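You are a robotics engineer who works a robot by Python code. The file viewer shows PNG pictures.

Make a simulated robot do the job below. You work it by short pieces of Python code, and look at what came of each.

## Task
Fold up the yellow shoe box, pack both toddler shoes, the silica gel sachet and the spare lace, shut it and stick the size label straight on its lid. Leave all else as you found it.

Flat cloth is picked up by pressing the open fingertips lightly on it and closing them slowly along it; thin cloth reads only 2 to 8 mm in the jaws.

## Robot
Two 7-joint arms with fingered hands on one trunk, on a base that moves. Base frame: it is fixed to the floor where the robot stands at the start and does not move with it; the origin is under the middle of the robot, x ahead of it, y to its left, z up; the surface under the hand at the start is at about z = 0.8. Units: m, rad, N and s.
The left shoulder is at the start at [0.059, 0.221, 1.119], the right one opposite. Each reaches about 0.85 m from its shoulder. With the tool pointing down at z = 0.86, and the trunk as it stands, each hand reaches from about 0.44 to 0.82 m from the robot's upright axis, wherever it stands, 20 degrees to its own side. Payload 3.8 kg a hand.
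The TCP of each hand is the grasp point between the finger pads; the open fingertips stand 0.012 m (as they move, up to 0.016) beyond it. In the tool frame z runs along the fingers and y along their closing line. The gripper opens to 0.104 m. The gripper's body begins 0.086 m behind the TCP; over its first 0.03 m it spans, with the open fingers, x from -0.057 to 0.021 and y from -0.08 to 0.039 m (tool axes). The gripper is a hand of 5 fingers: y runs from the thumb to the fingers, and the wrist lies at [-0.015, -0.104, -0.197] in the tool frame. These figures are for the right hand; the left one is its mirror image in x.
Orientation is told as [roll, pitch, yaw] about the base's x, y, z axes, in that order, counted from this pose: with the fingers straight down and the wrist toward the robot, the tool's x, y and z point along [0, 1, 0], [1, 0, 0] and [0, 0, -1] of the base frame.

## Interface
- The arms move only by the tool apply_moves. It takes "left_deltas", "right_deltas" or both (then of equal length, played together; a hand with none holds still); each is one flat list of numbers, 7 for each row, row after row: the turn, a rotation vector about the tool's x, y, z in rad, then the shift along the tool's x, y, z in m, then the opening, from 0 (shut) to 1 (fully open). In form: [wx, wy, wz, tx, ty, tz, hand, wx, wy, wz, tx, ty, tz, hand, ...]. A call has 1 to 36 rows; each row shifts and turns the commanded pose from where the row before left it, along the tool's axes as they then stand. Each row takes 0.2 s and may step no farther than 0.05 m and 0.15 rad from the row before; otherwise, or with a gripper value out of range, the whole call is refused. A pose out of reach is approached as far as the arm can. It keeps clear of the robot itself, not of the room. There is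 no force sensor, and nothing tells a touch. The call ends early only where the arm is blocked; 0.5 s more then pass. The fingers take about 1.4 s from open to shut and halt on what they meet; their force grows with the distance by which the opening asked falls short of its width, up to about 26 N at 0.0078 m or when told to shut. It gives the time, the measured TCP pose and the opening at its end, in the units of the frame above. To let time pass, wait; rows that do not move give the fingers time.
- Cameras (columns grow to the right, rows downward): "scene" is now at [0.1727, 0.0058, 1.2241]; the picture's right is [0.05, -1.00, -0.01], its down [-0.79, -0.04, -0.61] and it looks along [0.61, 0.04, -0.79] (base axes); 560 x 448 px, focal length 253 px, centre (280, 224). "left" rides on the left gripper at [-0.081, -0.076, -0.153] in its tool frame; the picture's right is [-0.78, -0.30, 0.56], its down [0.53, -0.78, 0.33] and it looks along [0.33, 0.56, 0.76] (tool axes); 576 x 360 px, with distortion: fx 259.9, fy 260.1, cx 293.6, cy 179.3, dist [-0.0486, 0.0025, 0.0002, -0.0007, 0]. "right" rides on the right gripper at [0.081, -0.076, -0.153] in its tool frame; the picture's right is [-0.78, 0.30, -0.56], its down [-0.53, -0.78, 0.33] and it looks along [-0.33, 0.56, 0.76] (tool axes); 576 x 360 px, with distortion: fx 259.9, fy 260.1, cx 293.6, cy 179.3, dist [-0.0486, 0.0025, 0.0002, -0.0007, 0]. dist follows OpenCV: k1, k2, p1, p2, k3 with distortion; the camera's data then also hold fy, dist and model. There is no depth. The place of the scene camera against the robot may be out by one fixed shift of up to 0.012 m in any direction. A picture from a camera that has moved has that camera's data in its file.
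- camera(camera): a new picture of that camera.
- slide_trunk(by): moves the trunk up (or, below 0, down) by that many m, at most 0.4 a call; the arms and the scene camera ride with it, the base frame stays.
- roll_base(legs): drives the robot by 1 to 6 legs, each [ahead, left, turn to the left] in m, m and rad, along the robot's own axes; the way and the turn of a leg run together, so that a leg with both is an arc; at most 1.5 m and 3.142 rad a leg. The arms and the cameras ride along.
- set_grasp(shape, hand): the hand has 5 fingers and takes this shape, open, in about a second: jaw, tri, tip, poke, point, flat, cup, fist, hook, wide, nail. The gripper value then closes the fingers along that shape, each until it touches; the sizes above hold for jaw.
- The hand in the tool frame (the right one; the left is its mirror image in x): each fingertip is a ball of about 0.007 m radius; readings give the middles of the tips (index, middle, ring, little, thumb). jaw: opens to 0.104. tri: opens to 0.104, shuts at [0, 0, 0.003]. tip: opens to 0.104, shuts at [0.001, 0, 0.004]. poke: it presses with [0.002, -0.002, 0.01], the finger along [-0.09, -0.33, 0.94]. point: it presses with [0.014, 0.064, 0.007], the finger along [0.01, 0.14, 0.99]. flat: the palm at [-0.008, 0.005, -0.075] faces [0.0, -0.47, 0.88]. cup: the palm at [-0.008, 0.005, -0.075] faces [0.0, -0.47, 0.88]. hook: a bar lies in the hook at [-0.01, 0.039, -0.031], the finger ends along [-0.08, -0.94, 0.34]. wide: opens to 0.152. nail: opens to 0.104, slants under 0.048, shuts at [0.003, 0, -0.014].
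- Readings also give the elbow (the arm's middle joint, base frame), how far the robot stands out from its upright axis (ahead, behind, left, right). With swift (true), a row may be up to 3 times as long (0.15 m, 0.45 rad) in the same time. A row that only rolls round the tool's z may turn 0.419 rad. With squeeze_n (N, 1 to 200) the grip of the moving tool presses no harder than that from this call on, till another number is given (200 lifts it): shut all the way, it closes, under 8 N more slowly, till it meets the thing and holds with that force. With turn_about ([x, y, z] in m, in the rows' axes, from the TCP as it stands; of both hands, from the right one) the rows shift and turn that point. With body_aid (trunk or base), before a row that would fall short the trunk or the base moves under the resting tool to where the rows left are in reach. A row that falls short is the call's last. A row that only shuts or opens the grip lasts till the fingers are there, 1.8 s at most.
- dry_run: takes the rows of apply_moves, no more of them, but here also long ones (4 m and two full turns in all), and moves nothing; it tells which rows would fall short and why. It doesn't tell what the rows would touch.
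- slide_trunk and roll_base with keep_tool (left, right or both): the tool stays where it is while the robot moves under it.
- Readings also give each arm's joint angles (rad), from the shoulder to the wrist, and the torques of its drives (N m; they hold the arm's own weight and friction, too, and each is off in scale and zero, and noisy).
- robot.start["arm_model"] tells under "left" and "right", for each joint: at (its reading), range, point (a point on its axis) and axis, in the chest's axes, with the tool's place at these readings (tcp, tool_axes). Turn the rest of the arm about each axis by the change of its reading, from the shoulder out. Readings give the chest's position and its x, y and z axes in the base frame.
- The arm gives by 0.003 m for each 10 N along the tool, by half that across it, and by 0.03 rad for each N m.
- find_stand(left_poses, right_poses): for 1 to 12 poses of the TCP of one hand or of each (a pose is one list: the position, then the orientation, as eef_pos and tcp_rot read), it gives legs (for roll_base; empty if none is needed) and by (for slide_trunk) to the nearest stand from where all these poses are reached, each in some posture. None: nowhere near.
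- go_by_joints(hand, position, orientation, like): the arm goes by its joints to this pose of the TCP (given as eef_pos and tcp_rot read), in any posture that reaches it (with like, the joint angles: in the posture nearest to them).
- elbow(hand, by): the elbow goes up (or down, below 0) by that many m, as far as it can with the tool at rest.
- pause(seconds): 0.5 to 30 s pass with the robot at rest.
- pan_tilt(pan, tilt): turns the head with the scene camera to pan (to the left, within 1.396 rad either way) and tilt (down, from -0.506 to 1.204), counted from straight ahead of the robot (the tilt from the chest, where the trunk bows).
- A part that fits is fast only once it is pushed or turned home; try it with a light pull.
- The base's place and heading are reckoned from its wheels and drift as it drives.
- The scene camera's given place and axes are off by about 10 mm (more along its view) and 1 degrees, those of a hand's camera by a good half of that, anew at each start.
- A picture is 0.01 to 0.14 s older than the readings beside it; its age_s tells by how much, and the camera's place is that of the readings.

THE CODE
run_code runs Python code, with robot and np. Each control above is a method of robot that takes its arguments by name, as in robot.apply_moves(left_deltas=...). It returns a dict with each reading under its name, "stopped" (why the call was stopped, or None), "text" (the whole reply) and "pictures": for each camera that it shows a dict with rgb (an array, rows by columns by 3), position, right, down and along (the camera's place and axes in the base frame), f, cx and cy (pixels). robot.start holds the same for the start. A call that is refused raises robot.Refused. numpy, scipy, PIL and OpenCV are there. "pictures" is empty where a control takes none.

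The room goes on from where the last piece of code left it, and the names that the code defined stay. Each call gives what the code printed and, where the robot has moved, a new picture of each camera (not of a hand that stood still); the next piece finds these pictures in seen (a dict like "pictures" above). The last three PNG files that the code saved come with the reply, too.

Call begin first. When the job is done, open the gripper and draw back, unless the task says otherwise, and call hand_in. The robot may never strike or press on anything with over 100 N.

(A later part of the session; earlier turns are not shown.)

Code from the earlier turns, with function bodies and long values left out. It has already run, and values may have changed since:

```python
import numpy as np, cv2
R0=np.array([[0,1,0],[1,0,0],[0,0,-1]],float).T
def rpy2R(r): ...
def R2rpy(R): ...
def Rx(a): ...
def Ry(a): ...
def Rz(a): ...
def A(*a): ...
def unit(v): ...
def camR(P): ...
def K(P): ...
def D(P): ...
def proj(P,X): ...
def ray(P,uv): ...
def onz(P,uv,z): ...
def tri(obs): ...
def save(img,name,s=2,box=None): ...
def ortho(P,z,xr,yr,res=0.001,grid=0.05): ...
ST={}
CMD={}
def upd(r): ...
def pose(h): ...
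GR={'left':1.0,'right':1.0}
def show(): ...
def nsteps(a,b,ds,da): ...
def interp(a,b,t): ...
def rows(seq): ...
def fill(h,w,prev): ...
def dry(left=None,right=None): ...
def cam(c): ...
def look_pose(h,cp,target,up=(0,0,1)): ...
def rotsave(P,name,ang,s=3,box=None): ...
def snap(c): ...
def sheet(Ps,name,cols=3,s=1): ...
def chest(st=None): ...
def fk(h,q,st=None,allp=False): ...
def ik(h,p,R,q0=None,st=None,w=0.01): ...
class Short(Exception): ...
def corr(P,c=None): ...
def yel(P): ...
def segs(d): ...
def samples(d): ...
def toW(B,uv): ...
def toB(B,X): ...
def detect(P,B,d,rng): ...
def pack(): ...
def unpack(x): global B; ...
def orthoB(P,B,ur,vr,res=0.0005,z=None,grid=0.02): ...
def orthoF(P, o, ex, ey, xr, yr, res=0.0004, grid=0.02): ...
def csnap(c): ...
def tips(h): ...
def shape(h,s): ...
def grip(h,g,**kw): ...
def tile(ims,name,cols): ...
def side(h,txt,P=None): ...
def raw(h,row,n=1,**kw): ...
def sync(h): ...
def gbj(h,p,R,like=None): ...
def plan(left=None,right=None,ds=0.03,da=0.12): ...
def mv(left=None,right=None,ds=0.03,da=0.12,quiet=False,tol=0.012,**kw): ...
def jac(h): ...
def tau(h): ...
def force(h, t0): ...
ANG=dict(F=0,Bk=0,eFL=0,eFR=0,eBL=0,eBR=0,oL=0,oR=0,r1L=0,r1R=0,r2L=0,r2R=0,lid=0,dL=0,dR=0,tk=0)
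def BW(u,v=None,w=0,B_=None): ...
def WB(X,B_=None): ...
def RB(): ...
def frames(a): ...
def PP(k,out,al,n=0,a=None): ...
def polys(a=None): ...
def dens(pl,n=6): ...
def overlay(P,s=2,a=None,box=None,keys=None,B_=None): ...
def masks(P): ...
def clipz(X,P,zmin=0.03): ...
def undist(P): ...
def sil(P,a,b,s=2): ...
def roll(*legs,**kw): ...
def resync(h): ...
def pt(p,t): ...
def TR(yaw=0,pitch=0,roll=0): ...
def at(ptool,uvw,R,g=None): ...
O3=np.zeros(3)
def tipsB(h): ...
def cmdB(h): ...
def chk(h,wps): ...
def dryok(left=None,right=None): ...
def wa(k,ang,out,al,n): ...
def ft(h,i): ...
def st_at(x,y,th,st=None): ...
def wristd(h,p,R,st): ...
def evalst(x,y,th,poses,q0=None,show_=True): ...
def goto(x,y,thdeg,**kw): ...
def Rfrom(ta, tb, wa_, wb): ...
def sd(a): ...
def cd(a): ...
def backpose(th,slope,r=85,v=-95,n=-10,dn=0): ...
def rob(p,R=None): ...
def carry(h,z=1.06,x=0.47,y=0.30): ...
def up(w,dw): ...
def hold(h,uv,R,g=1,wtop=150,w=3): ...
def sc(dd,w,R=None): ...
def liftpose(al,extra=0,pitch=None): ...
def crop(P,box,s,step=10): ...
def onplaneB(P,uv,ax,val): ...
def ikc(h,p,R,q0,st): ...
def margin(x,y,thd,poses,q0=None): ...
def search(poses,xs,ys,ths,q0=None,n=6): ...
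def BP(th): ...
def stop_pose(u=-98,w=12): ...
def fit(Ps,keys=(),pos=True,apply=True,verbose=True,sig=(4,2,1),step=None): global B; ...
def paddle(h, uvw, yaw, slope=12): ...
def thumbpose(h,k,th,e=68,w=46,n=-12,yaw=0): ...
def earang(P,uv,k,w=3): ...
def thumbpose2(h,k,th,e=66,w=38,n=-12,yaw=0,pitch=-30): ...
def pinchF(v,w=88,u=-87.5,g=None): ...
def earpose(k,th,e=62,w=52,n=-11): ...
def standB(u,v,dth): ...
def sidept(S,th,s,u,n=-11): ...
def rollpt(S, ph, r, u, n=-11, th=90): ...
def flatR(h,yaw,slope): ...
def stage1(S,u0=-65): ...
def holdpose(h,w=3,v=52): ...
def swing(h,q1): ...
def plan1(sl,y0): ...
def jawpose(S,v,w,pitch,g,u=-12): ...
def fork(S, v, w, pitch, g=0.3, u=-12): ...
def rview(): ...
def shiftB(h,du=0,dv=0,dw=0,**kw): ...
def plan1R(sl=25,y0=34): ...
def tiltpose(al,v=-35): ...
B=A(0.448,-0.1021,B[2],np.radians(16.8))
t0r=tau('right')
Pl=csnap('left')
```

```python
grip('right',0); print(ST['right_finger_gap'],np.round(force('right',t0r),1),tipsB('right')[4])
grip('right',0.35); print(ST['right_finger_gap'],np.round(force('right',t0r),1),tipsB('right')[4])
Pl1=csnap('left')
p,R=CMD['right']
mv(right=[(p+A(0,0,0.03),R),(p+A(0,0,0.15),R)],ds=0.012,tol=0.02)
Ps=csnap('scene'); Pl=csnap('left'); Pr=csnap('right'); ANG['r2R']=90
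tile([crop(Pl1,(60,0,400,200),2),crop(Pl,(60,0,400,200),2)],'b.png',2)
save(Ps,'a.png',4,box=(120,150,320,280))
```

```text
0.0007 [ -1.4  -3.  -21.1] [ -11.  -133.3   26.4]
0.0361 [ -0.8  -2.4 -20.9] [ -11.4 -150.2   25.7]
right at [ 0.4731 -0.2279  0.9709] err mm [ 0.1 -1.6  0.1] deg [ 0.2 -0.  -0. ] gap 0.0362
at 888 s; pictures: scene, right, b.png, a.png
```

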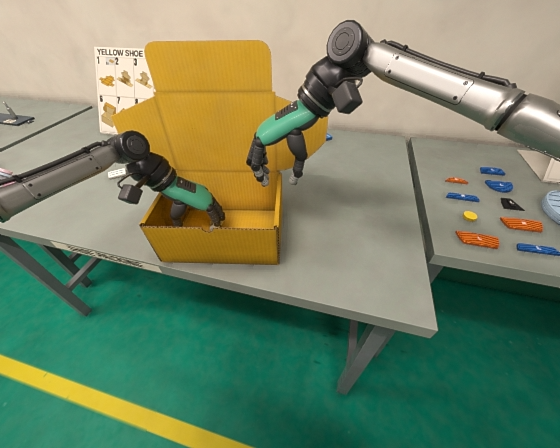

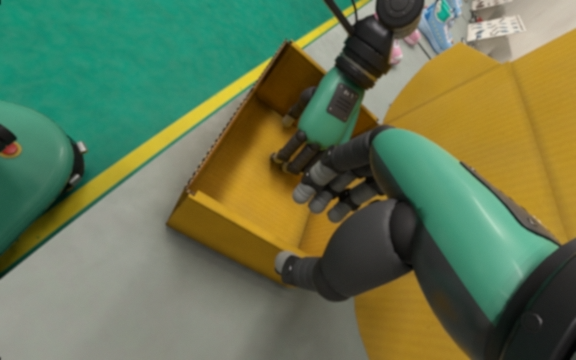

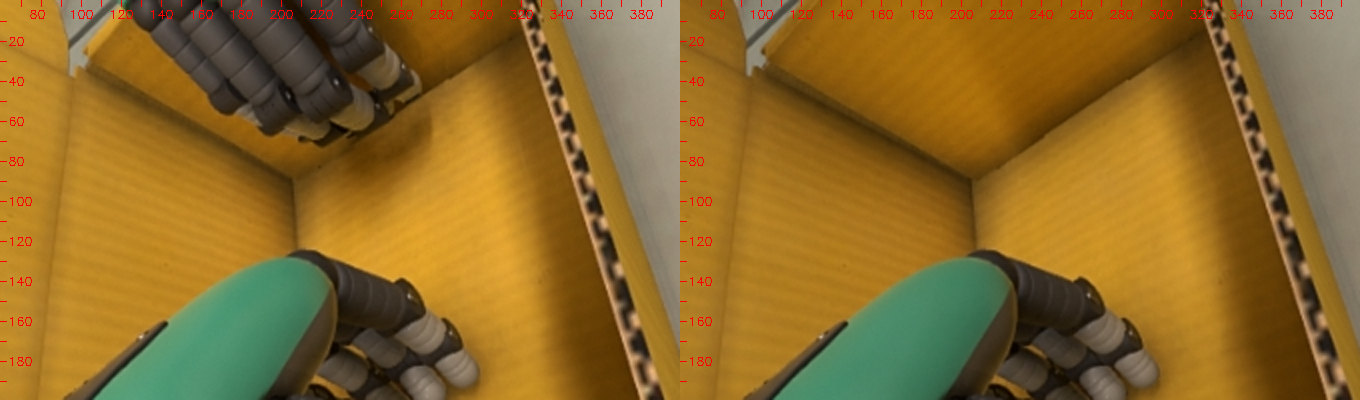

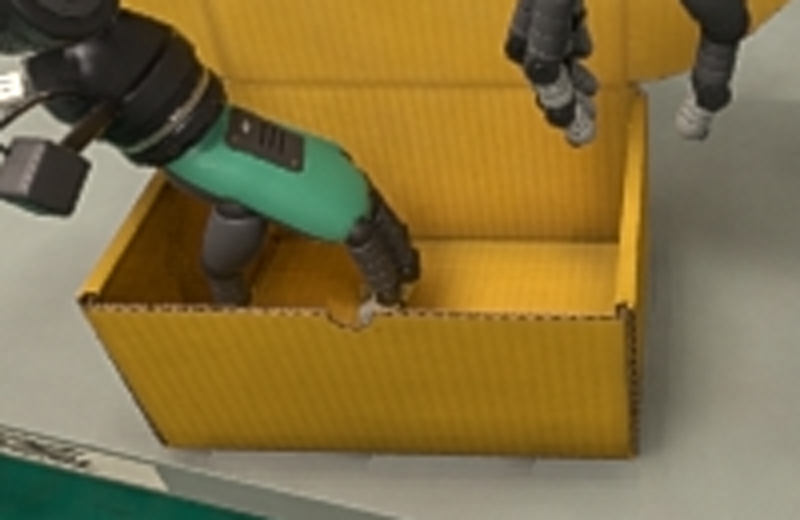

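```python
p,R=CMD['left']
mv(left=[(p+A(0,0,0.02),R,0.4),(p+A(0,0,0.17),R,0.4)],right=[(None,None),(BW(-80,-200,190),TR(60,-10),0.4)],ds=0.02,tol=0.02)
mv(left=[(BW(-110,160,190),TR(-55,-10),0.4)],ds=0.03)
Ps=csnap('scene'); Pl=csnap('left'); Pr=csnap('right')
fit([Ps,Pl,Pr],keys=['lid'])
save(overlay(Ps,2),'a.png',1)
print(ST.keys())
```

```text
left at [ 0.4221 -0.0422  0.9818] err mm [ 0.4 -0.3 -0.7] deg [-0.1  0.2 -0.1] gap 0.0408
right at [ 0.4305 -0.3152  0.9942] err mm [ 1.3  1.5 -0.6] deg [0.3 0.1 0.1] gap 0.0401
left at [0.2968 0.0183 0.994 ] err mm [ 0.4 -1.  -0.8] deg [0.  0.3 0.1] gap 0.0408
fit 31989 -> 31526 B [ 0.4461 -0.1   ] 16.12 {'F': 89.0, 'Bk': 88.2, 'eFL': 86.0, 'eFR': 87.0, 'eBL': 88.0, 'eBR': 87.0, 'oL': 90.0, 'oR': 90.0, 'r1L': 90.0, 'r1R': 90.0, 'r2L': 90.0, 'r2R': 90.0, 'lid': -5.4}
dict_keys(['stopped', 'text', 'time', 'left_eef_pos', 'left_tcp_rot', 'left_finger_gap', 'left_shape', 'left_fingertips', 'left_joint angles', 'left_joint torques', 'left_elbow', 'right_eef_pos', 'right_tcp_rot', 'right_finger_gap', 'right_shape', 'right_fingertips', 'right_joint angles', 'right_joint torques', 'right_elbow', 'trunk travel left (down, up)', 'robot x, y, heading', 'stands out', 'chest position', 'chest axes', 'head pan, tilt', "left joints allow a turn about the tool's z of", "right joints allow a turn about the tool's z of", 'right hand out of reach, approached as far as the arm can', 'left hand out of reach, approached as far as the arm can'])
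at 892 s; pictures: scene, right, left, a.png
```

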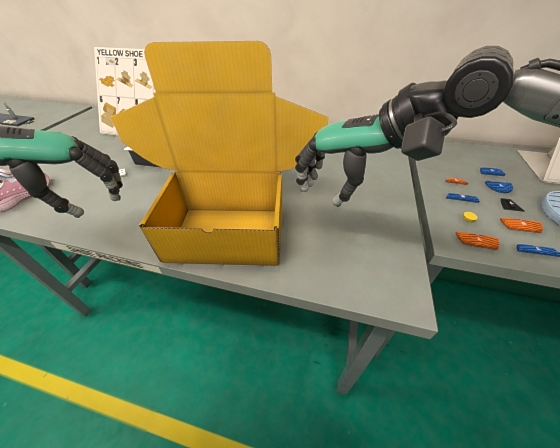

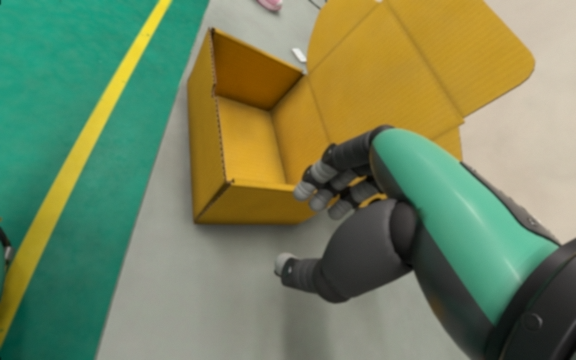

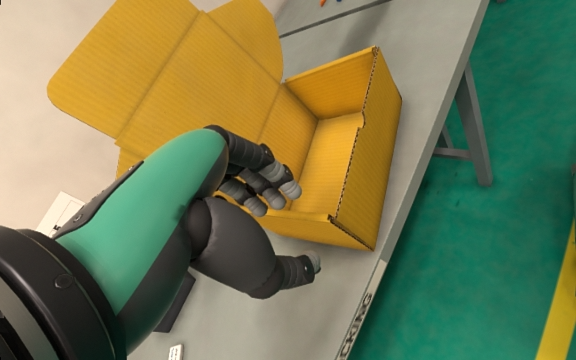

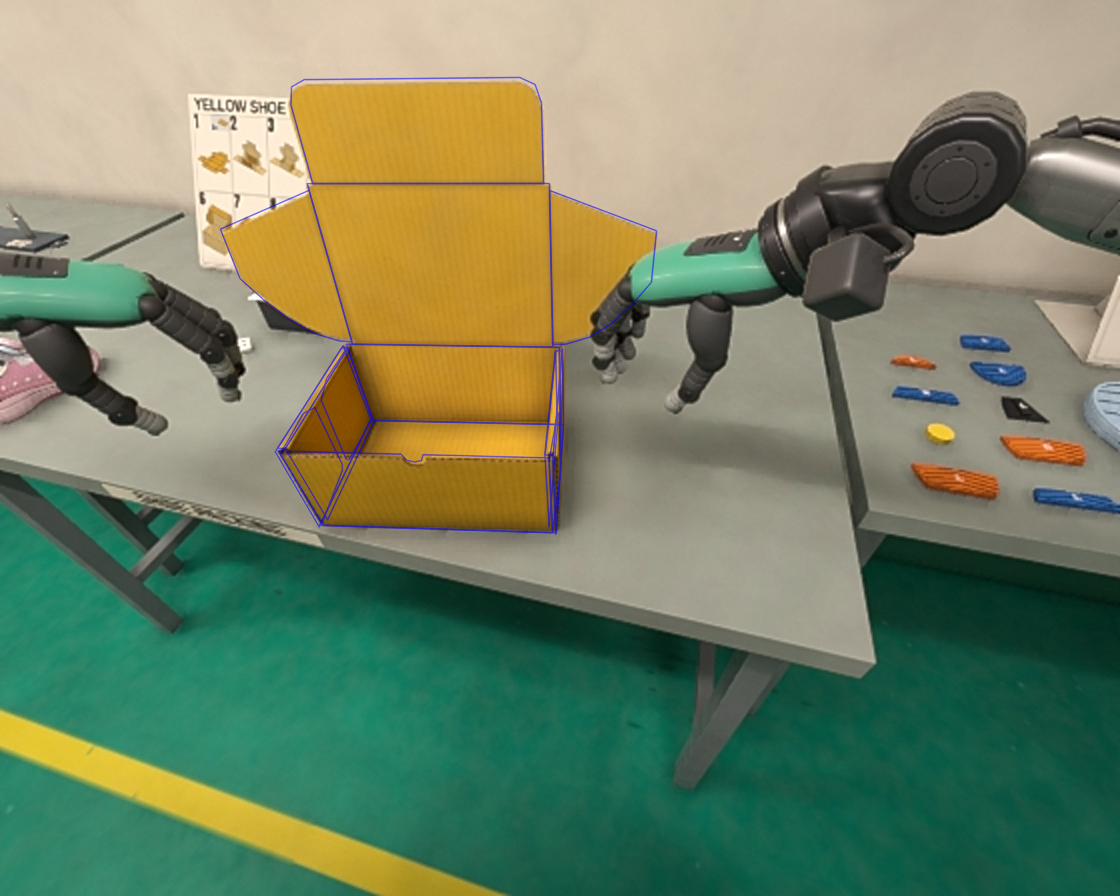

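```python
B=A(0.4475,-0.1015,B[2],np.radians(16.5))
Rp=TR(-35,-48)
wp=[at(O3,(-150,90,150),Rp,0),at(O3,(-125,45,40),Rp,0)]
wq=[at(O3,(-45,45,40),Rp,0)]
chk('left',wp+wq); dryok(left=wp+wq)
mv(left=wp,ds=0.025); print(tipsB('left')); t0l=tau('left')
mv(left=wq,ds=0.008); print(force('left',t0l))
mv(left=[at(O3,(-100,55,50),Rp,0),at(O3,(-130,150,190),TR(-55,-10),0.4)],ds=0.025)
Ps=csnap('scene'); Pl=csnap('left'); Pr=csnap('right')
B[0]+=0.045; B[1]+=0.012; B[3]-=np.radians(6)
fit([Ps],keys=['lid'],sig=(8,4,2,1))
save(overlay(Ps,2),'a.png',1)
```

```text
left ik worst 0.073 q end [ 1.97  1.28 -2.54  1.98  1.6   0.64 -0.23]
dry: left hand would fall short: row 2, 3 (row 2: joint 3, 5 at its end (1 is at the shoulder); short by 0.072 m and 0.0 rad; another posture of the arm reaches the last pose; with body_aid the robot looks for a place from which the rows are in reach)
left at [ 0.2925 -0.0742  0.9098] err mm [-22.4  19.7  65. ] deg [-0.  -0.  -0.2] gap 0.0
TEXT:  | stopped: None
left [ 0.2925 -0.0742  0.9098] [  0.  -48.  -18.7] gap 0.0 jaw q [ 2.29  2.11 -2.54  2.37  2.84 -0.16 -1.83] elb [-0.23  0.03  1.02]
right [ 0.4303 -0.3155  0.9944] [ -0.1 -10.1  76.9] gap 0.0401 jaw q [ 1.82  0.88 -1.5   1.93  1.69 -0.85 -0.04] elb [ 0.3  -0.76  1.13]
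t 894.5 stopped None base [-0.0681, -0.4166, 0.258] trunk [-0.199, 0.258]
Traceback (most recent call last):
  File "code132", line 6, in <module>
    mv(left=wp,ds=0.025); print(tipsB('left')); t0l=tau('left')
    ~~^^^^^^^^^^^^^^^^^^
Short
at 894 s; pictures: scene, left
```

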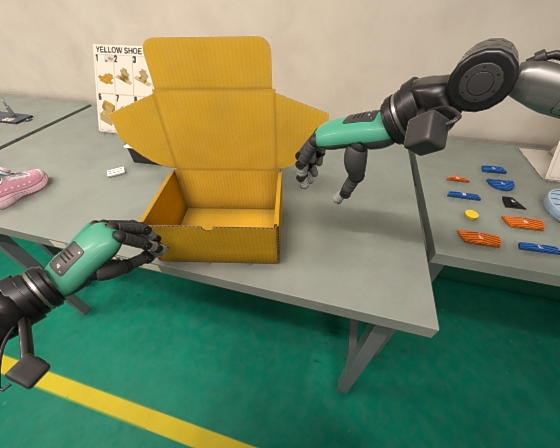

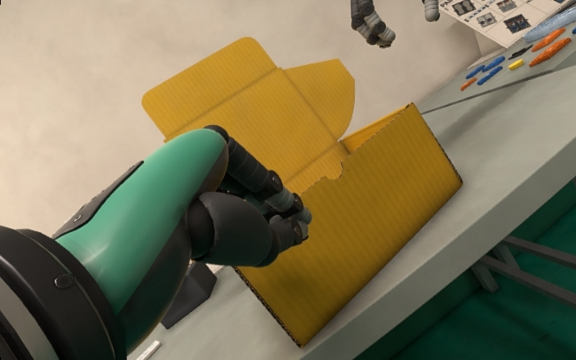

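```python
resync('left')
wp=[at(O3,(-150,90,150),Rp,0),at(O3,(-130,130,190),TR(-45,-25),0),at(O3,(-110,170,200),TR(-55,-10),0)]
print(chk('left',wp)); 
if dryok(left=wp): mv(left=wp,ds=0.025)
show()
```

```text
left gbj at [ 0.2926 -0.074   0.9094] q [ 2.29  2.11 -2.54  2.36  2.84 -0.17 -1.83] None
left ik worst 0.0 q end [ 1.57  1.62 -1.21  1.88  2.17 -1.1  -0.75]
1.0830749288192327e-05
dry: every row is in reach
left at [0.2917 0.0299 1.0051] err mm [-2.  -0.4  0.3] deg [-0. -0. -0.] gap 0.0
left [0.2917 0.0299 1.0051] [  0.  -10.  -38.5] gap 0.0 jaw q [ 1.5   1.64 -1.14  1.89  2.18 -1.1  -0.76] elb [-0.13  0.1   1.12]
right [ 0.4305 -0.3154  0.9941] [  0.1 -10.1  76.9] gap 0.0401 jaw q [ 1.81  0.88 -1.48  1.93  1.68 -0.86 -0.04] elb [ 0.3  -0.76  1.13]
t 897.8 stopped None base [-0.0681, -0.4166, 0.258] trunk [-0.199, 0.258]
at 898 s; pictures: scene, left
```

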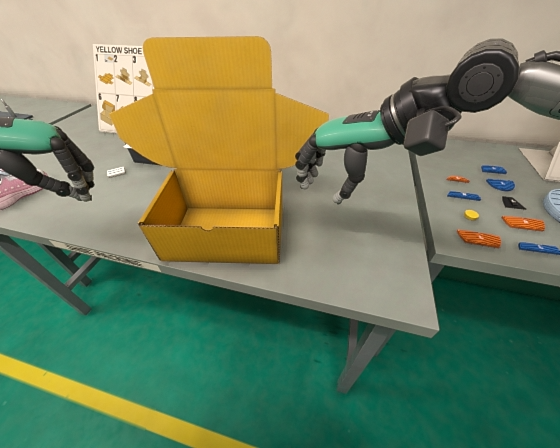

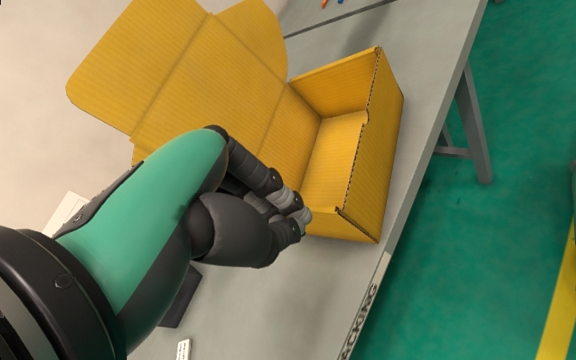

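```python
class NoReach(Exception): pass
def smv(left=None,right=None,**kw):
    seq=plan(left,right,3.0,3.0)
    r=robot.dry_run(**{h+'_deltas':[float(x) for row in rows(s) for x in row] for h,s in seq.items()})
    t=r['text'].split('\nleft fingertips')[0].split('\nright fingertips')[0]
    if 'every row is in reach' not in t or 'fall short' in t: print('dry:',t[:600]); raise NoReach()
    return mv(left,right,**kw)
Ps=csnap('scene'); fit([Ps],keys=['lid'])
def sidepinch(S,w,g,B_=None,yaw=90,u=-12):
    global B
    old=B
    if B_ is not None: B=B_
    s=1 if S=='L' else -1
    out=at(O3,(u,s*125,w),TR(-s*yaw,0),g); B=old; return out
B2=A(0.50,-0.085,B[2],np.radians(9))
L=[sidepinch('L',170,0.4),sidepinch('L',85,0.4)]; R_=[sidepinch('R',170,0.4),sidepinch('R',85,0.4)]
dryok(left=L+[sidepinch('L',85,0,B2)],right=R_+[sidepinch('R',85,0,B2)])
chk('left',L+[sidepinch('L',85,0,B2)]); chk('right',R_+[sidepinch('R',85,0,B2)])
```

```text
fit 6911 -> 6812 B [ 0.4474 -0.1008] 16.96 {'F': 89.0, 'Bk': 88.2, 'eFL': 86.0, 'eFR': 87.0, 'eBL': 88.0, 'eBR': 87.0, 'oL': 90.0, 'oR': 90.0, 'r1L': 90.0, 'r1R': 90.0, 'r2L': 90.0, 'r2R': 90.0, 'lid': -4.8}
dry: left hand would fall short: row 3 (row 3: the arm is stretched; short by 0.005 m and 0.0 rad; the last pose is in reach with the trunk moved by -0.05 m; with body_aid the robot looks for a place from which the rows are in reach)
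left ik worst 0.0026 q end [ 1.67  0.39 -1.29  0.19  1.93 -1.73 -1.83]
right ik worst 0.0 q end [ 1.65  0.21 -1.47  0.96  1.9  -1.11 -0.83]
at 898 s; pictures: scene
```

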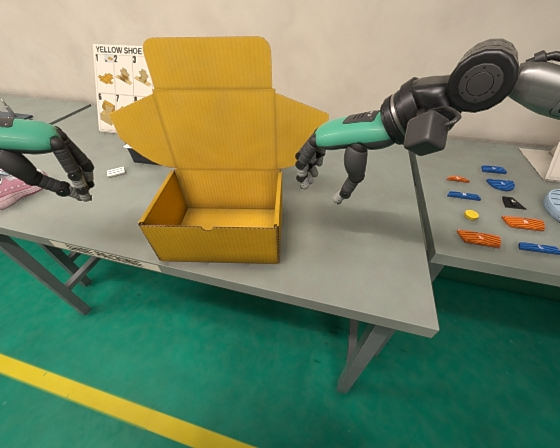

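```python
pl,Rl=rob((0.38,0.28,1.04),Rz(-55)@R0); pr,Rr=rob((0.38,-0.28,1.04),Rz(55)@R0)
smv(left=[(pl,Rl,0.4)],right=[(pr,Rr,0.4)])
goto(-0.05,-0.21,13)
resync('left'); resync('right'); pt(0,0.65)
Ps=csnap('scene'); fit([Ps],keys=['lid']); save(overlay(Ps,2),'a.png',1)
L=[sidepinch('L',170,0.4),sidepinch('L',85,0.4)]; R_=[sidepinch('R',170,0.4),sidepinch('R',85,0.4)]
dryok(left=L+[sidepinch('L',85,0,B2)],right=R_+[sidepinch('R',85,0,B2)])
chk('left',L+[sidepinch('L',85,0,B2)]); chk('right',R_+[sidepinch('R',85,0,B2)])
```

```text
left at [ 0.2277 -0.0477  1.0409] err mm [-0.2  1.2  0.9] deg [ 0.1  0.5 -0. ] gap 0.0395
right at [ 0.3716 -0.5904  1.0408] err mm [ 0.8 -0.   0.8] deg [-0.1  0.1  0.1] gap 0.0402
base [-0.0547, -0.2132, 0.223] None
left gbj at [0.2561 0.1485 1.0401] q [ 1.56  1.69 -0.99  2.2   2.08 -1.28 -0.41] None
right gbj at [ 0.3786 -0.4017  1.0405] q [ 1.87  1.69 -1.29  2.21  2.05 -1.3  -0.39] None
fit 8159 -> 7242 B [ 0.4484 -0.1039] 16.71 {'F': 89.0, 'Bk': 88.2, 'eFL': 86.0, 'eFR': 87.0, 'eBL': 88.0, 'eBR': 87.0, 'oL': 90.0, 'oR': 90.0, 'r1L': 90.0, 'r1R': 90.0, 'r2L': 90.0, 'r2R': 90.0, 'lid': -1.3}
dry: every row is in reach
left ik worst 0.0 q end [ 1.46  0.69 -1.21  1.32  1.88 -1.37 -1.09]
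right ik worst 0.0 q end [ 1.61  0.81 -1.46  1.5   1.98 -1.15 -0.93]
at 906 s; pictures: scene, right, left, a.png
```

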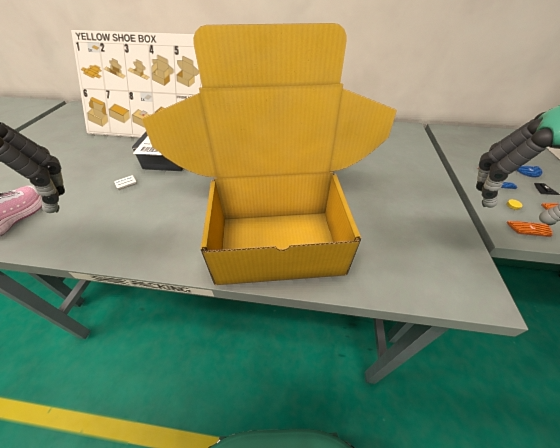

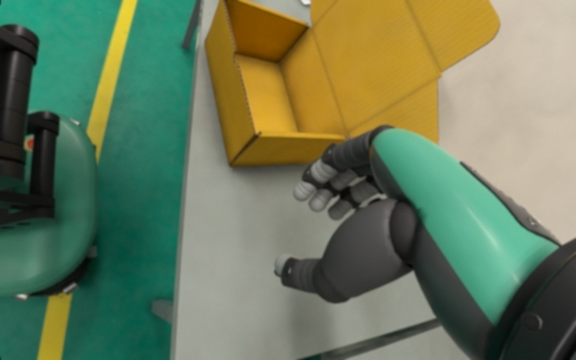

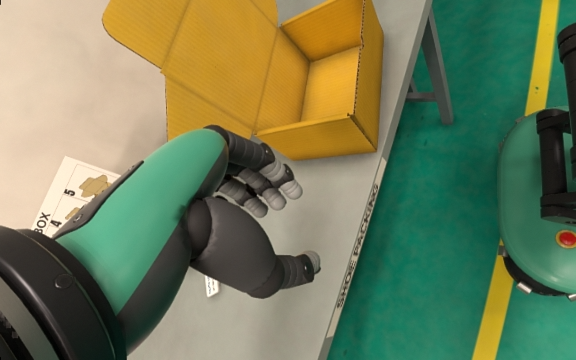

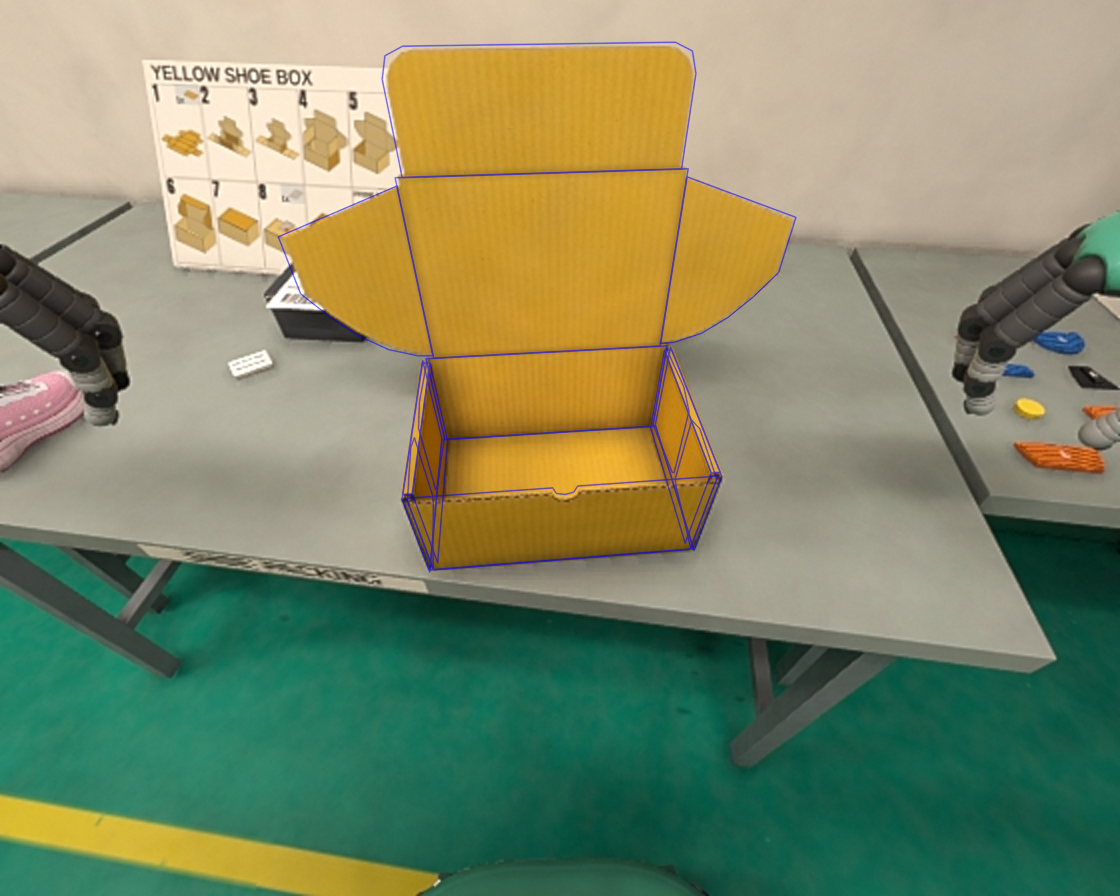

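```python
smv(left=L,right=R_,ds=0.025)
upd(robot.apply_moves(left_deltas=[0]*7,right_deltas=[0]*7,squeeze_n=7)); GR['left']=GR['right']=0
print(ST['left_finger_gap'],ST['right_finger_gap'])
B2=A(0.50,-0.095,B[2],np.radians(8))
smv(left=[sidepinch('L',85,0,B2)],right=[sidepinch('R',85,0,B2)],ds=0.008,da=0.03)
upd(robot.apply_moves(left_deltas=[0]*6+[0.4],right_deltas=[0]*6+[0.4])); GR['left']=GR['right']=0.4
B=B2.copy()
smv(left=[sidepinch('L',170,0.4),(BW(-130,220,230),TR(-55,0),0.4)],right=[sidepinch('R',170,0.4),(BW(-130,-220,230),TR(55,0),0.4)],ds=0.025)
Ps=csnap('scene'); fit([Ps],keys=['lid']); save(overlay(Ps,2),'a.png',1)
```

```text
left at [0.4009 0.0115 0.8891] err mm [-0.  -0.9 -0.7] deg [0.2 0.2 0.2] gap 0.0395
right at [ 0.4713 -0.2248  0.8903] err mm [-1.5  2.2  0.5] deg [-0.2 -0.  -0. ] gap 0.0402
0.0033 0.0036
left at [0.4691 0.0249 0.8894] err mm [-1.6 -2.2 -0.4] deg [-0.1  0.1 -0.3] gap 0.0036
right at [ 0.5064 -0.2189  0.8909] err mm [0.9 1.6 1.1] deg [ 0.1 -0.   0.5] gap 0.0034
left at [0.3405 0.1052 1.0365] err mm [-0.1  0.4  1.7] deg [ 0.1 -0.2 -0. ] gap 0.0432
right at [ 0.4019 -0.3323  1.0329] err mm [ 0.  -1.3 -1.9] deg [0.1 0.2 0. ] gap 0.0395
fit 7267 -> 7202 B [ 0.5013 -0.0957] 8.57 {'F': 89.0, 'Bk': 88.2, 'eFL': 86.0, 'eFR': 87.0, 'eBL': 88.0, 'eBR': 87.0, 'oL': 90.0, 'oR': 90.0, 'r1L': 90.0, 'r1R': 90.0, 'r2L': 90.0, 'r2R': 90.0, 'lid': 0.9}
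at 918 s; pictures: scene, right, left, a.png
```

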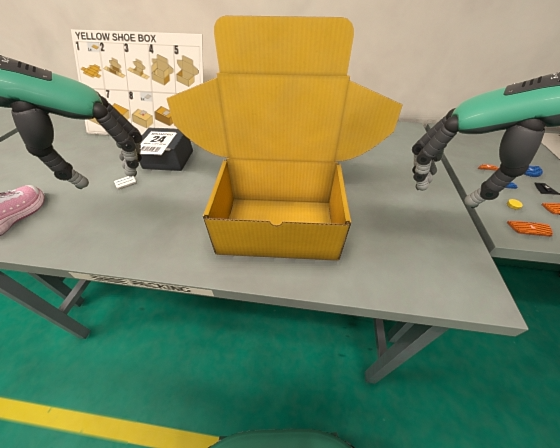

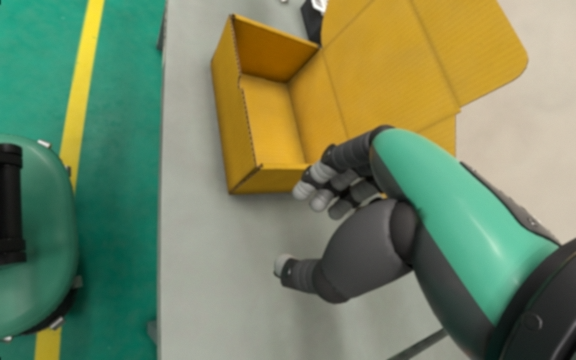

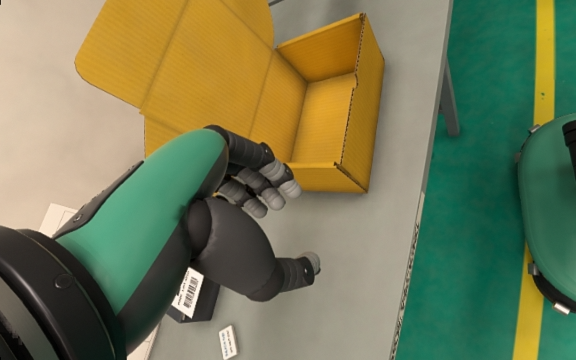

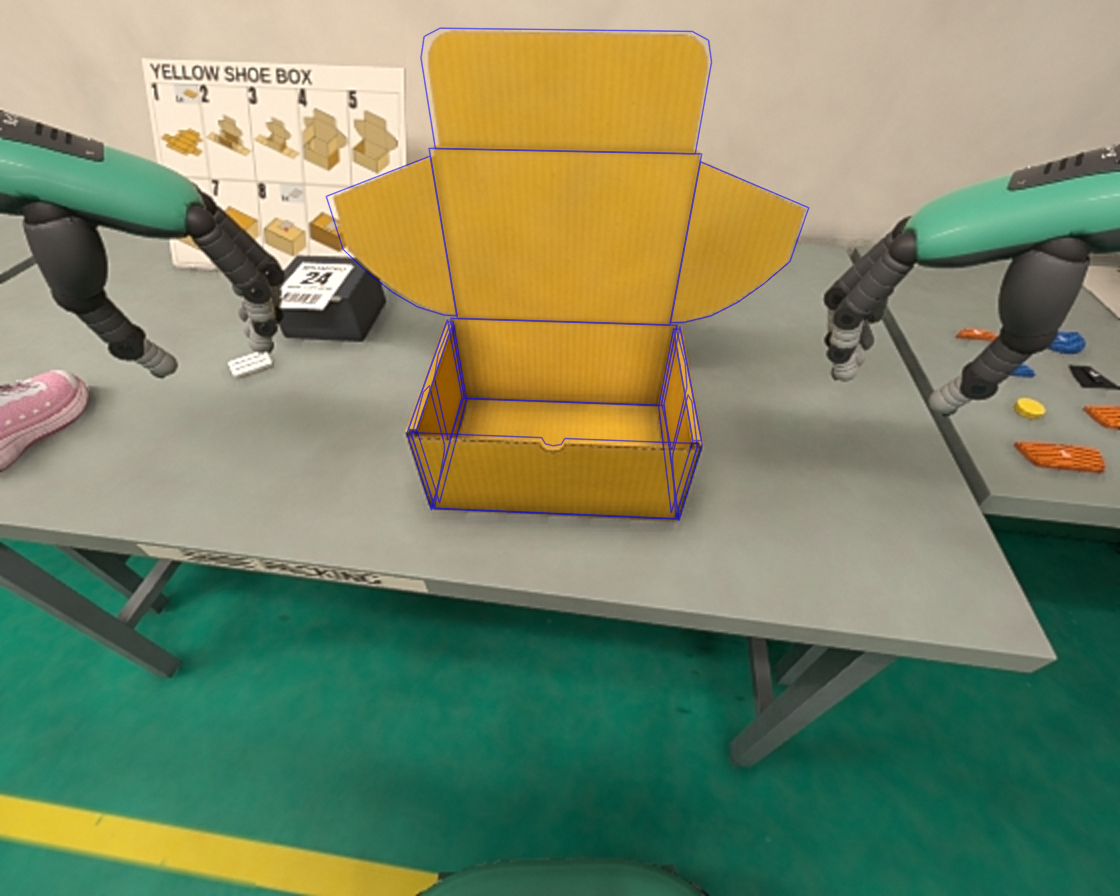

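```python
pt(1.3,0.6); P1=csnap('scene'); pt(0.8,0.55); P2=csnap('scene')
tile([P1['rgb'],P2['rgb']],'a.png',2)
```

```text
at 922 s; pictures: scene, a.png
```

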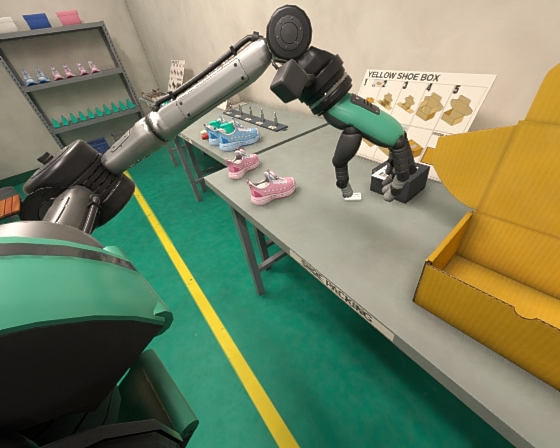

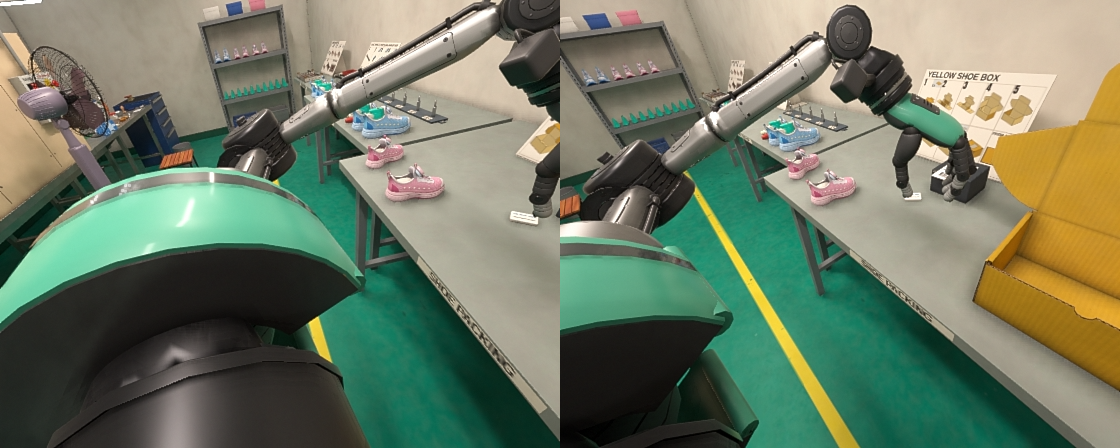

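```python
pl,Rl=rob((0.38,0.28,1.06),Rz(-55)@R0); pr,Rr=rob((0.38,-0.28,1.06),Rz(55)@R0)
smv(left=[(pl,Rl,1)],right=[(pr,Rr,1)])
Bbox=B.copy()
goto(-0.16,0.64,5)
resync('left'); resync('right'); pt(0,0.8)
Ps=csnap('scene'); Pl=csnap('left'); Pr=csnap('right')
save(Ps,'a.png',2); show()
```

```text
left at [0.2533 0.1448 1.0617] err mm [-0.6  1.4  1.7] deg [-0.1  0.1 -0.2] gap 0.1027
right at [ 0.3767 -0.401   1.0601] err mm [-1.   1.7  0.1] deg [-0.1  0.1  0.2] gap 0.0953
base [-0.1576, 0.6361, 0.081] None
left gbj at [0.194  0.9468 1.0622] q [ 1.51  1.66 -0.87  2.18  2.1  -1.33 -0.37] None
right gbj at [0.237  0.3911 1.06  ] q [ 1.82  1.66 -1.17  2.19  2.08 -1.35 -0.36] None
left [0.194  0.9469 1.0622] [ -0.1   0.  -50.6] gap 0.1027 jaw q [ 1.51  1.66 -0.87  2.18  2.1  -1.33 -0.37] elb [-0.14  1.16  1.14]
right [0.2372 0.391  1.0595] [ 0.1  0.3 59.8] gap 0.0953 jaw q [ 1.82  1.66 -1.17  2.19  2.08 -1.35 -0.36] elb [-0.06  0.13  1.13]
t 932.6 stopped None base [-0.1576, 0.636, 0.082] trunk [-0.197, 0.259]
at 933 s; pictures: scene, right, left, a.png
```

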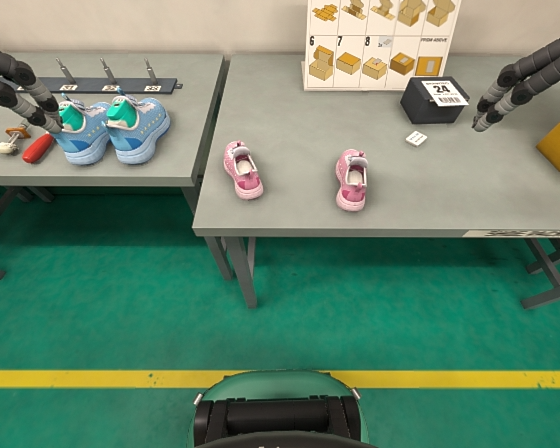

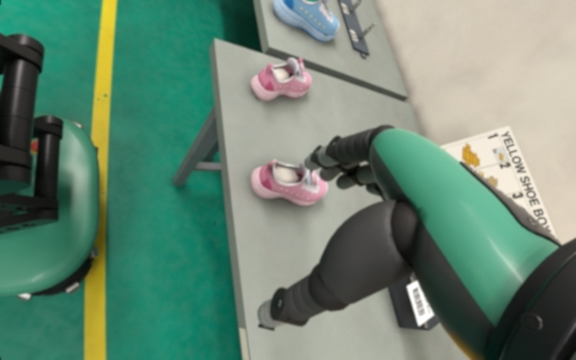

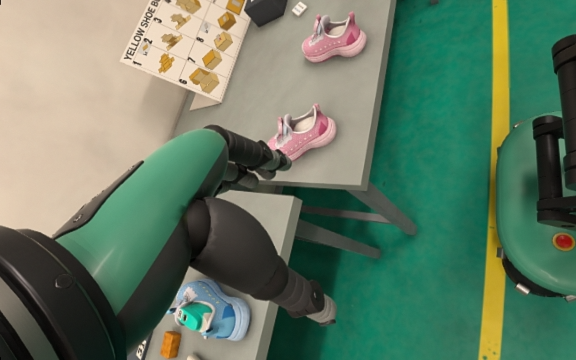

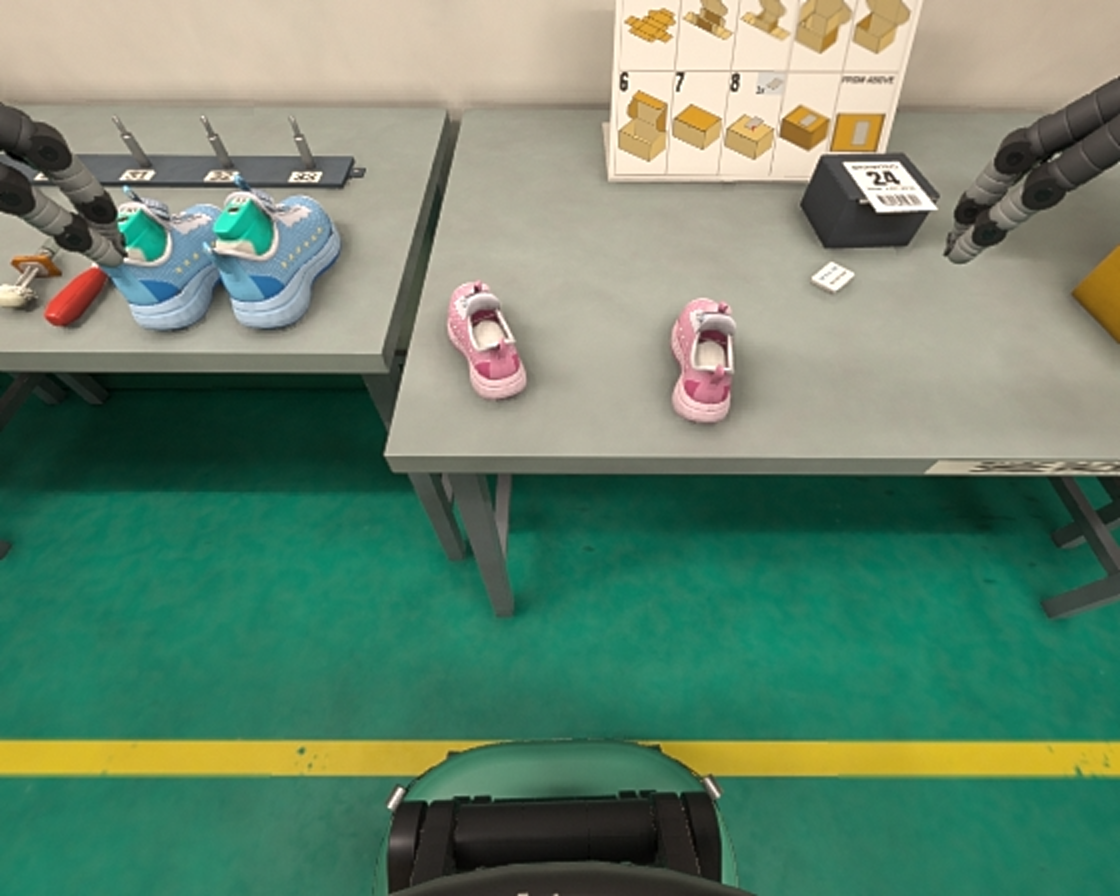

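```python
SV=[Ps,Pl,Pr]
def both(pl,yl,pr,yr,pit=0):
    smv(left=[(A(*pl),Rz(yl)@Ry(pit)@R0,1)],right=[(A(*pr),Rz(yr)@Ry(pit)@R0,1)],quiet=True)
    a,b=csnap('left'),csnap('right'); SV.extend([a,b]); return [a['rgb'],b['rgb']]
ims=[]
ims+=both((0.40,0.88,0.99),-70,(0.42,0.42,0.99),80)
ims+=both((0.43,0.80,0.99),-40,(0.45,0.50,0.99),45)
ims+=both((0.28,0.90,0.93),-50,(0.30,0.40,0.93),60,-15)
tile(ims,'a.png',2)
```

```text
at 942 s; pictures: scene, right, left, a.png
```

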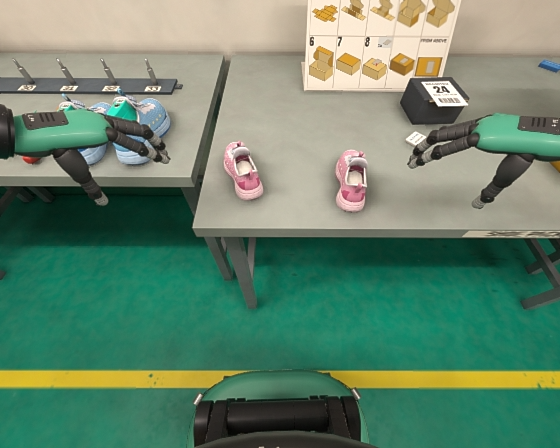

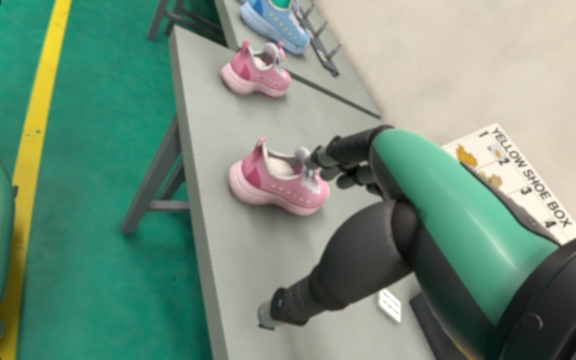

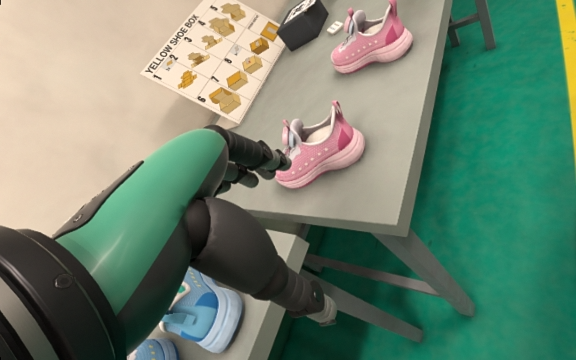

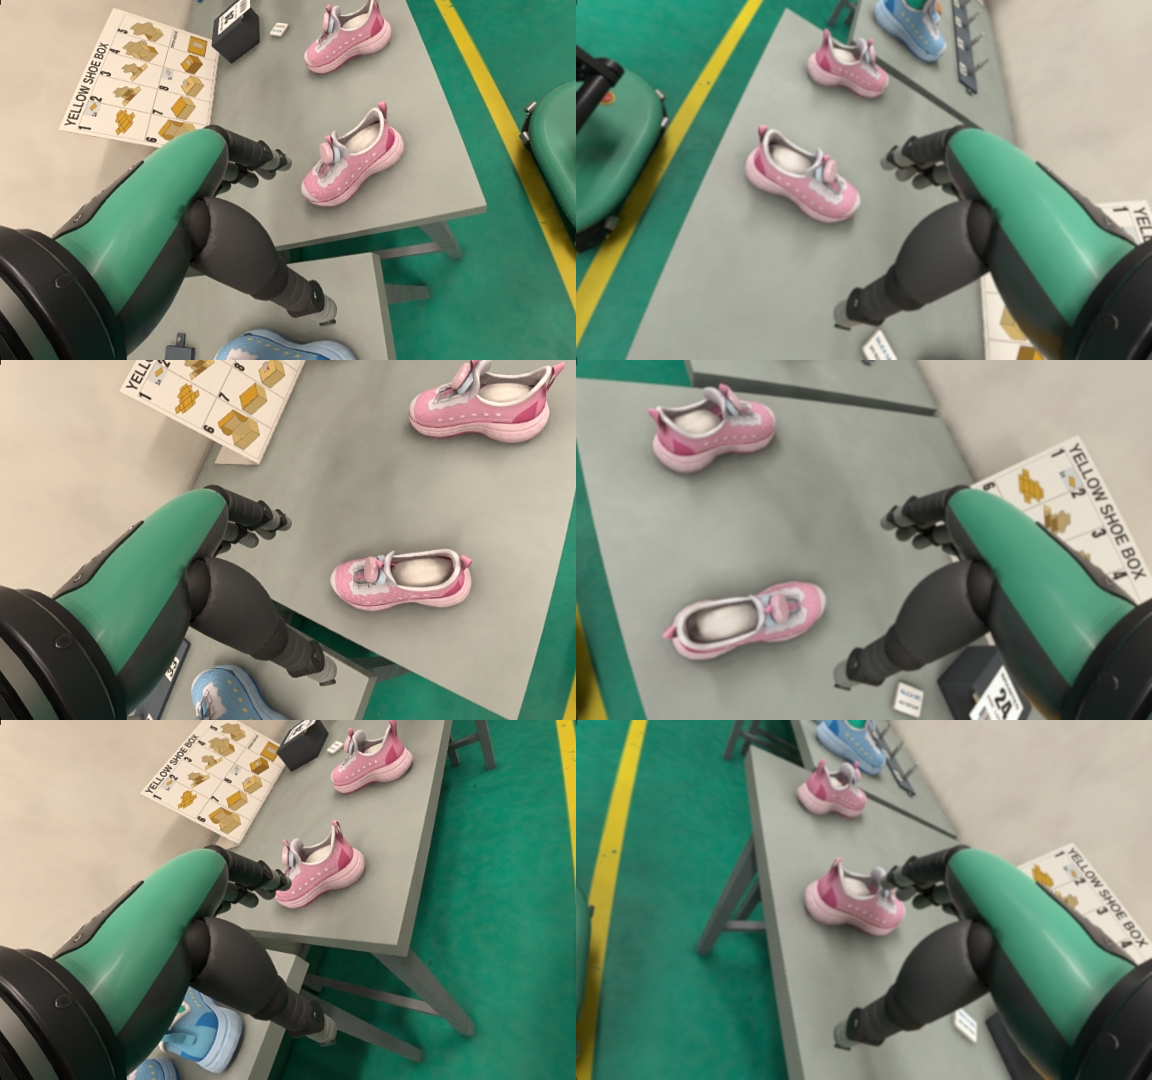

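```python
from scipy import ndimage as ndi
def pinkmask(P):
    im=cv2.GaussianBlur(P['rgb'],(0,0),0.6).astype(np.float32); r,g,b=im[...,0],im[...,1],im[...,2]
    m=((r-g)>22)&((b-g)>-6)&(r>90)
    m=cv2.morphologyEx(m.astype(np.uint8),cv2.MORPH_OPEN,np.ones((2,2),np.uint8))
    m=cv2.morphologyEx(m,cv2.MORPH_CLOSE,cv2.getStructuringElement(cv2.MORPH_ELLIPSE,(15,15)))
    lab,n=ndi.label(m); out=np.zeros_like(m)
    for i in range(1,n+1):
        if (lab==i).sum()<150: continue
        pts=np.argwhere(lab==i)[:,::-1].astype(np.int32); hull=cv2.convexHull(pts)
        hm=np.zeros_like(m); cv2.fillConvexPoly(hm,hull,1)
        out|=(ndi.binary_fill_holes(lab==i)|((hm>0)&((r>150)&(r>=g)&(np.abs(r-g)>8)&(b>=g-14)))).astype(np.uint8)
    dark=cv2.dilate(((r<95)&(g<95)).astype(np.uint8),np.ones((5,5),np.uint8))
    return ndi.binary_fill_holes(out),dark
def carve(views,c,half=(0.11,0.07),res=0.002,miss=0):
    xs=np.arange(c[0]-half[0],c[0]+half[0],res); ys=np.arange(c[1]-half[1],c[1]+half[1],res); zs=np.arange(0.802,0.91,res)
    G=np.stack(np.meshgrid(xs,ys,zs,indexing='ij'),-1).reshape(-1,3); bad=np.zeros(len(G),int)
    for P in views:
        m,dk=pinkmask(P); uv=np.round(proj(P,G)).astype(int); H,Wd=m.shape
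        ins=(uv[:,0]>=0)&(uv[:,0]<Wd)&(uv[:,1]>=0)&(uv[:,1]<H)
        ok=np.ones(len(G),bool); ok[ins]=(m|(dk>0))[uv[ins,1],uv[ins,0]]; bad+=~ok
    return G[bad<=miss]
SH={}
pan=[]
for nm,c in(('L',(0.375,0.78)),('R',(0.375,0.57))):
    G=carve(SV,c,miss=1); low=G[G[:,2]<0.84]; m=low[:,:2].mean(0); U,S_,Vt=np.linalg.svd(low[:,:2]-m,full_matrices=False); ax=Vt[0]*np.sign(Vt[0,0])
    lat=A(-ax[1],ax[0]); a=(G[:,:2]-m)@ax*1000; l=(G[:,:2]-m)@lat*1000; z=(G[:,2]-0.801)*1000
    SH[nm]=(m,np.degrees(np.arctan2(ax[1],ax[0])))
    print(nm,np.round(m,4),round(SH[nm][1],1),'len',a.min().round(),a.max().round(),'wid',l.min().round(),l.max().round(),'h',z.max().round())
    for a0 in range(-70,80,14):
        s=np.abs(a-a0)<2; row=[]
        for z0 in(7,15,25,35,45,55,65):
            ss=s&(np.abs(z-z0)<1.1); row.append('%4.0f..%3.0f'%(l[ss].min(),l[ss].max()) if ss.any() else '         ')
        print('%4d'%a0,*row, 'top',z[s].max().round() if s.any() else None)
tile([ (P['rgb']*(0.4+0.6*pinkmask(P)[0][...,None])).astype(np.uint8) for P in SV[3:]],'a.png',2)
```

```text
L [0.4196 0.7576] 26.0 len -82.0 98.0 wid -38.0 90.0 h 97.0
 -70  -20.. 17  -20.. 19  -20.. 17  -20.. 16  -20.. 14  -20.. 16  -16.. 15 top 81.0
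 -56  -26.. 25  -26.. 27  -26.. 28  -26.. 27  -23.. 25  -19.. 25  -14.. 11 top 71.0
 -42  -29.. 28  -29.. 30  -28.. 31  -26.. 28  -19.. 27  -20.. 18   -4.. -3 top 65.0
 -28  -33.. 27  -32.. 28  -26.. 27  -20.. 30  -23.. 24  -21.. -7  -11.. -5 top 95.0
 -14  -34.. 24  -33.. 26  -22.. 31  -11.. 29  -20.. 23  -20.. 17  -17.. 13 top 95.0
   0  -34.. 27  -33.. 30  -29.. 32  -27.. 32  -25.. 27  -22.. 27  -18.. 25 top 95.0
  14  -35.. 31  -33.. 33  -31.. 34  -28.. 32  -24.. 37  -22.. 33  -18.. 33 top 85.0
  28  -36.. 89  -35.. 33  -31.. 30  -30.. 28  -26.. 26  -22.. 29   -8.. 21 top 71.0
  42  -38.. 83  -36.. 31  -32.. 29  -29.. 31  -26.. 31  -16.. 24    6..  9 top 67.0
  56  -33.. 75  -33.. 26  -33.. 25  -27.. 22  -19.. 23   11.. 20           top 61.0
  70   -4.. 69   -4.. 20   -4.. 18   -4.. 14                               top 41.0
R [0.4042 0.5188] -1.5 len -79.0 79.0 wid -21.0 26.0 h 99.0
 -70  -21.. 11  -21.. 11  -21.. 13  -21.. 11  -19..  9  -19..  7  -21..  5 top 85.0
 -56  -20.. 24  -20.. 22  -20.. 20  -20.. 20  -20.. 18  -20.. 16  -18.. 14 top 71.0
 -42  -20.. 22  -20.. 24  -20.. 24  -20.. 20  -20.. 12  -20..  6   -8.. -2 top 67.0
 -28  -20.. 22  -20.. 22  -20.. 22  -18.. 18  -16.. 14  -16..  6  -12.. -4 top 71.0
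 -14  -19.. 17  -19.. 19  -19.. 21  -19.. 17  -15.. 11  -11..  5  -19.. -3 top 87.0
   0  -19.. 17  -19.. 21  -19.. 19  -19.. 13  -19..  9  -19.. 13   -9.. 13 top 97.0
  14  -18.. 20  -18.. 20  -18.. 18  -18.. 16  -18.. 18  -18.. 22  -18.. 16 top 85.0
  28  -18.. 22  -18.. 24  -18.. 20  -18.. 18  -18.. 26  -18.. 16  -12.. -0 top 69.0
  42  -18.. 22  -18.. 22  -18.. 20  -18.. 18  -18.. 16  -10..  4           top 61.0
  56  -17.. 21  -17.. 21  -17.. 19  -17.. 17  -17.. 11                     top 53.0
  70  -17.. 15  -17.. 17  -17.. 13  -17..  9                               top 41.0
at 942 s; pictures: a.png
```

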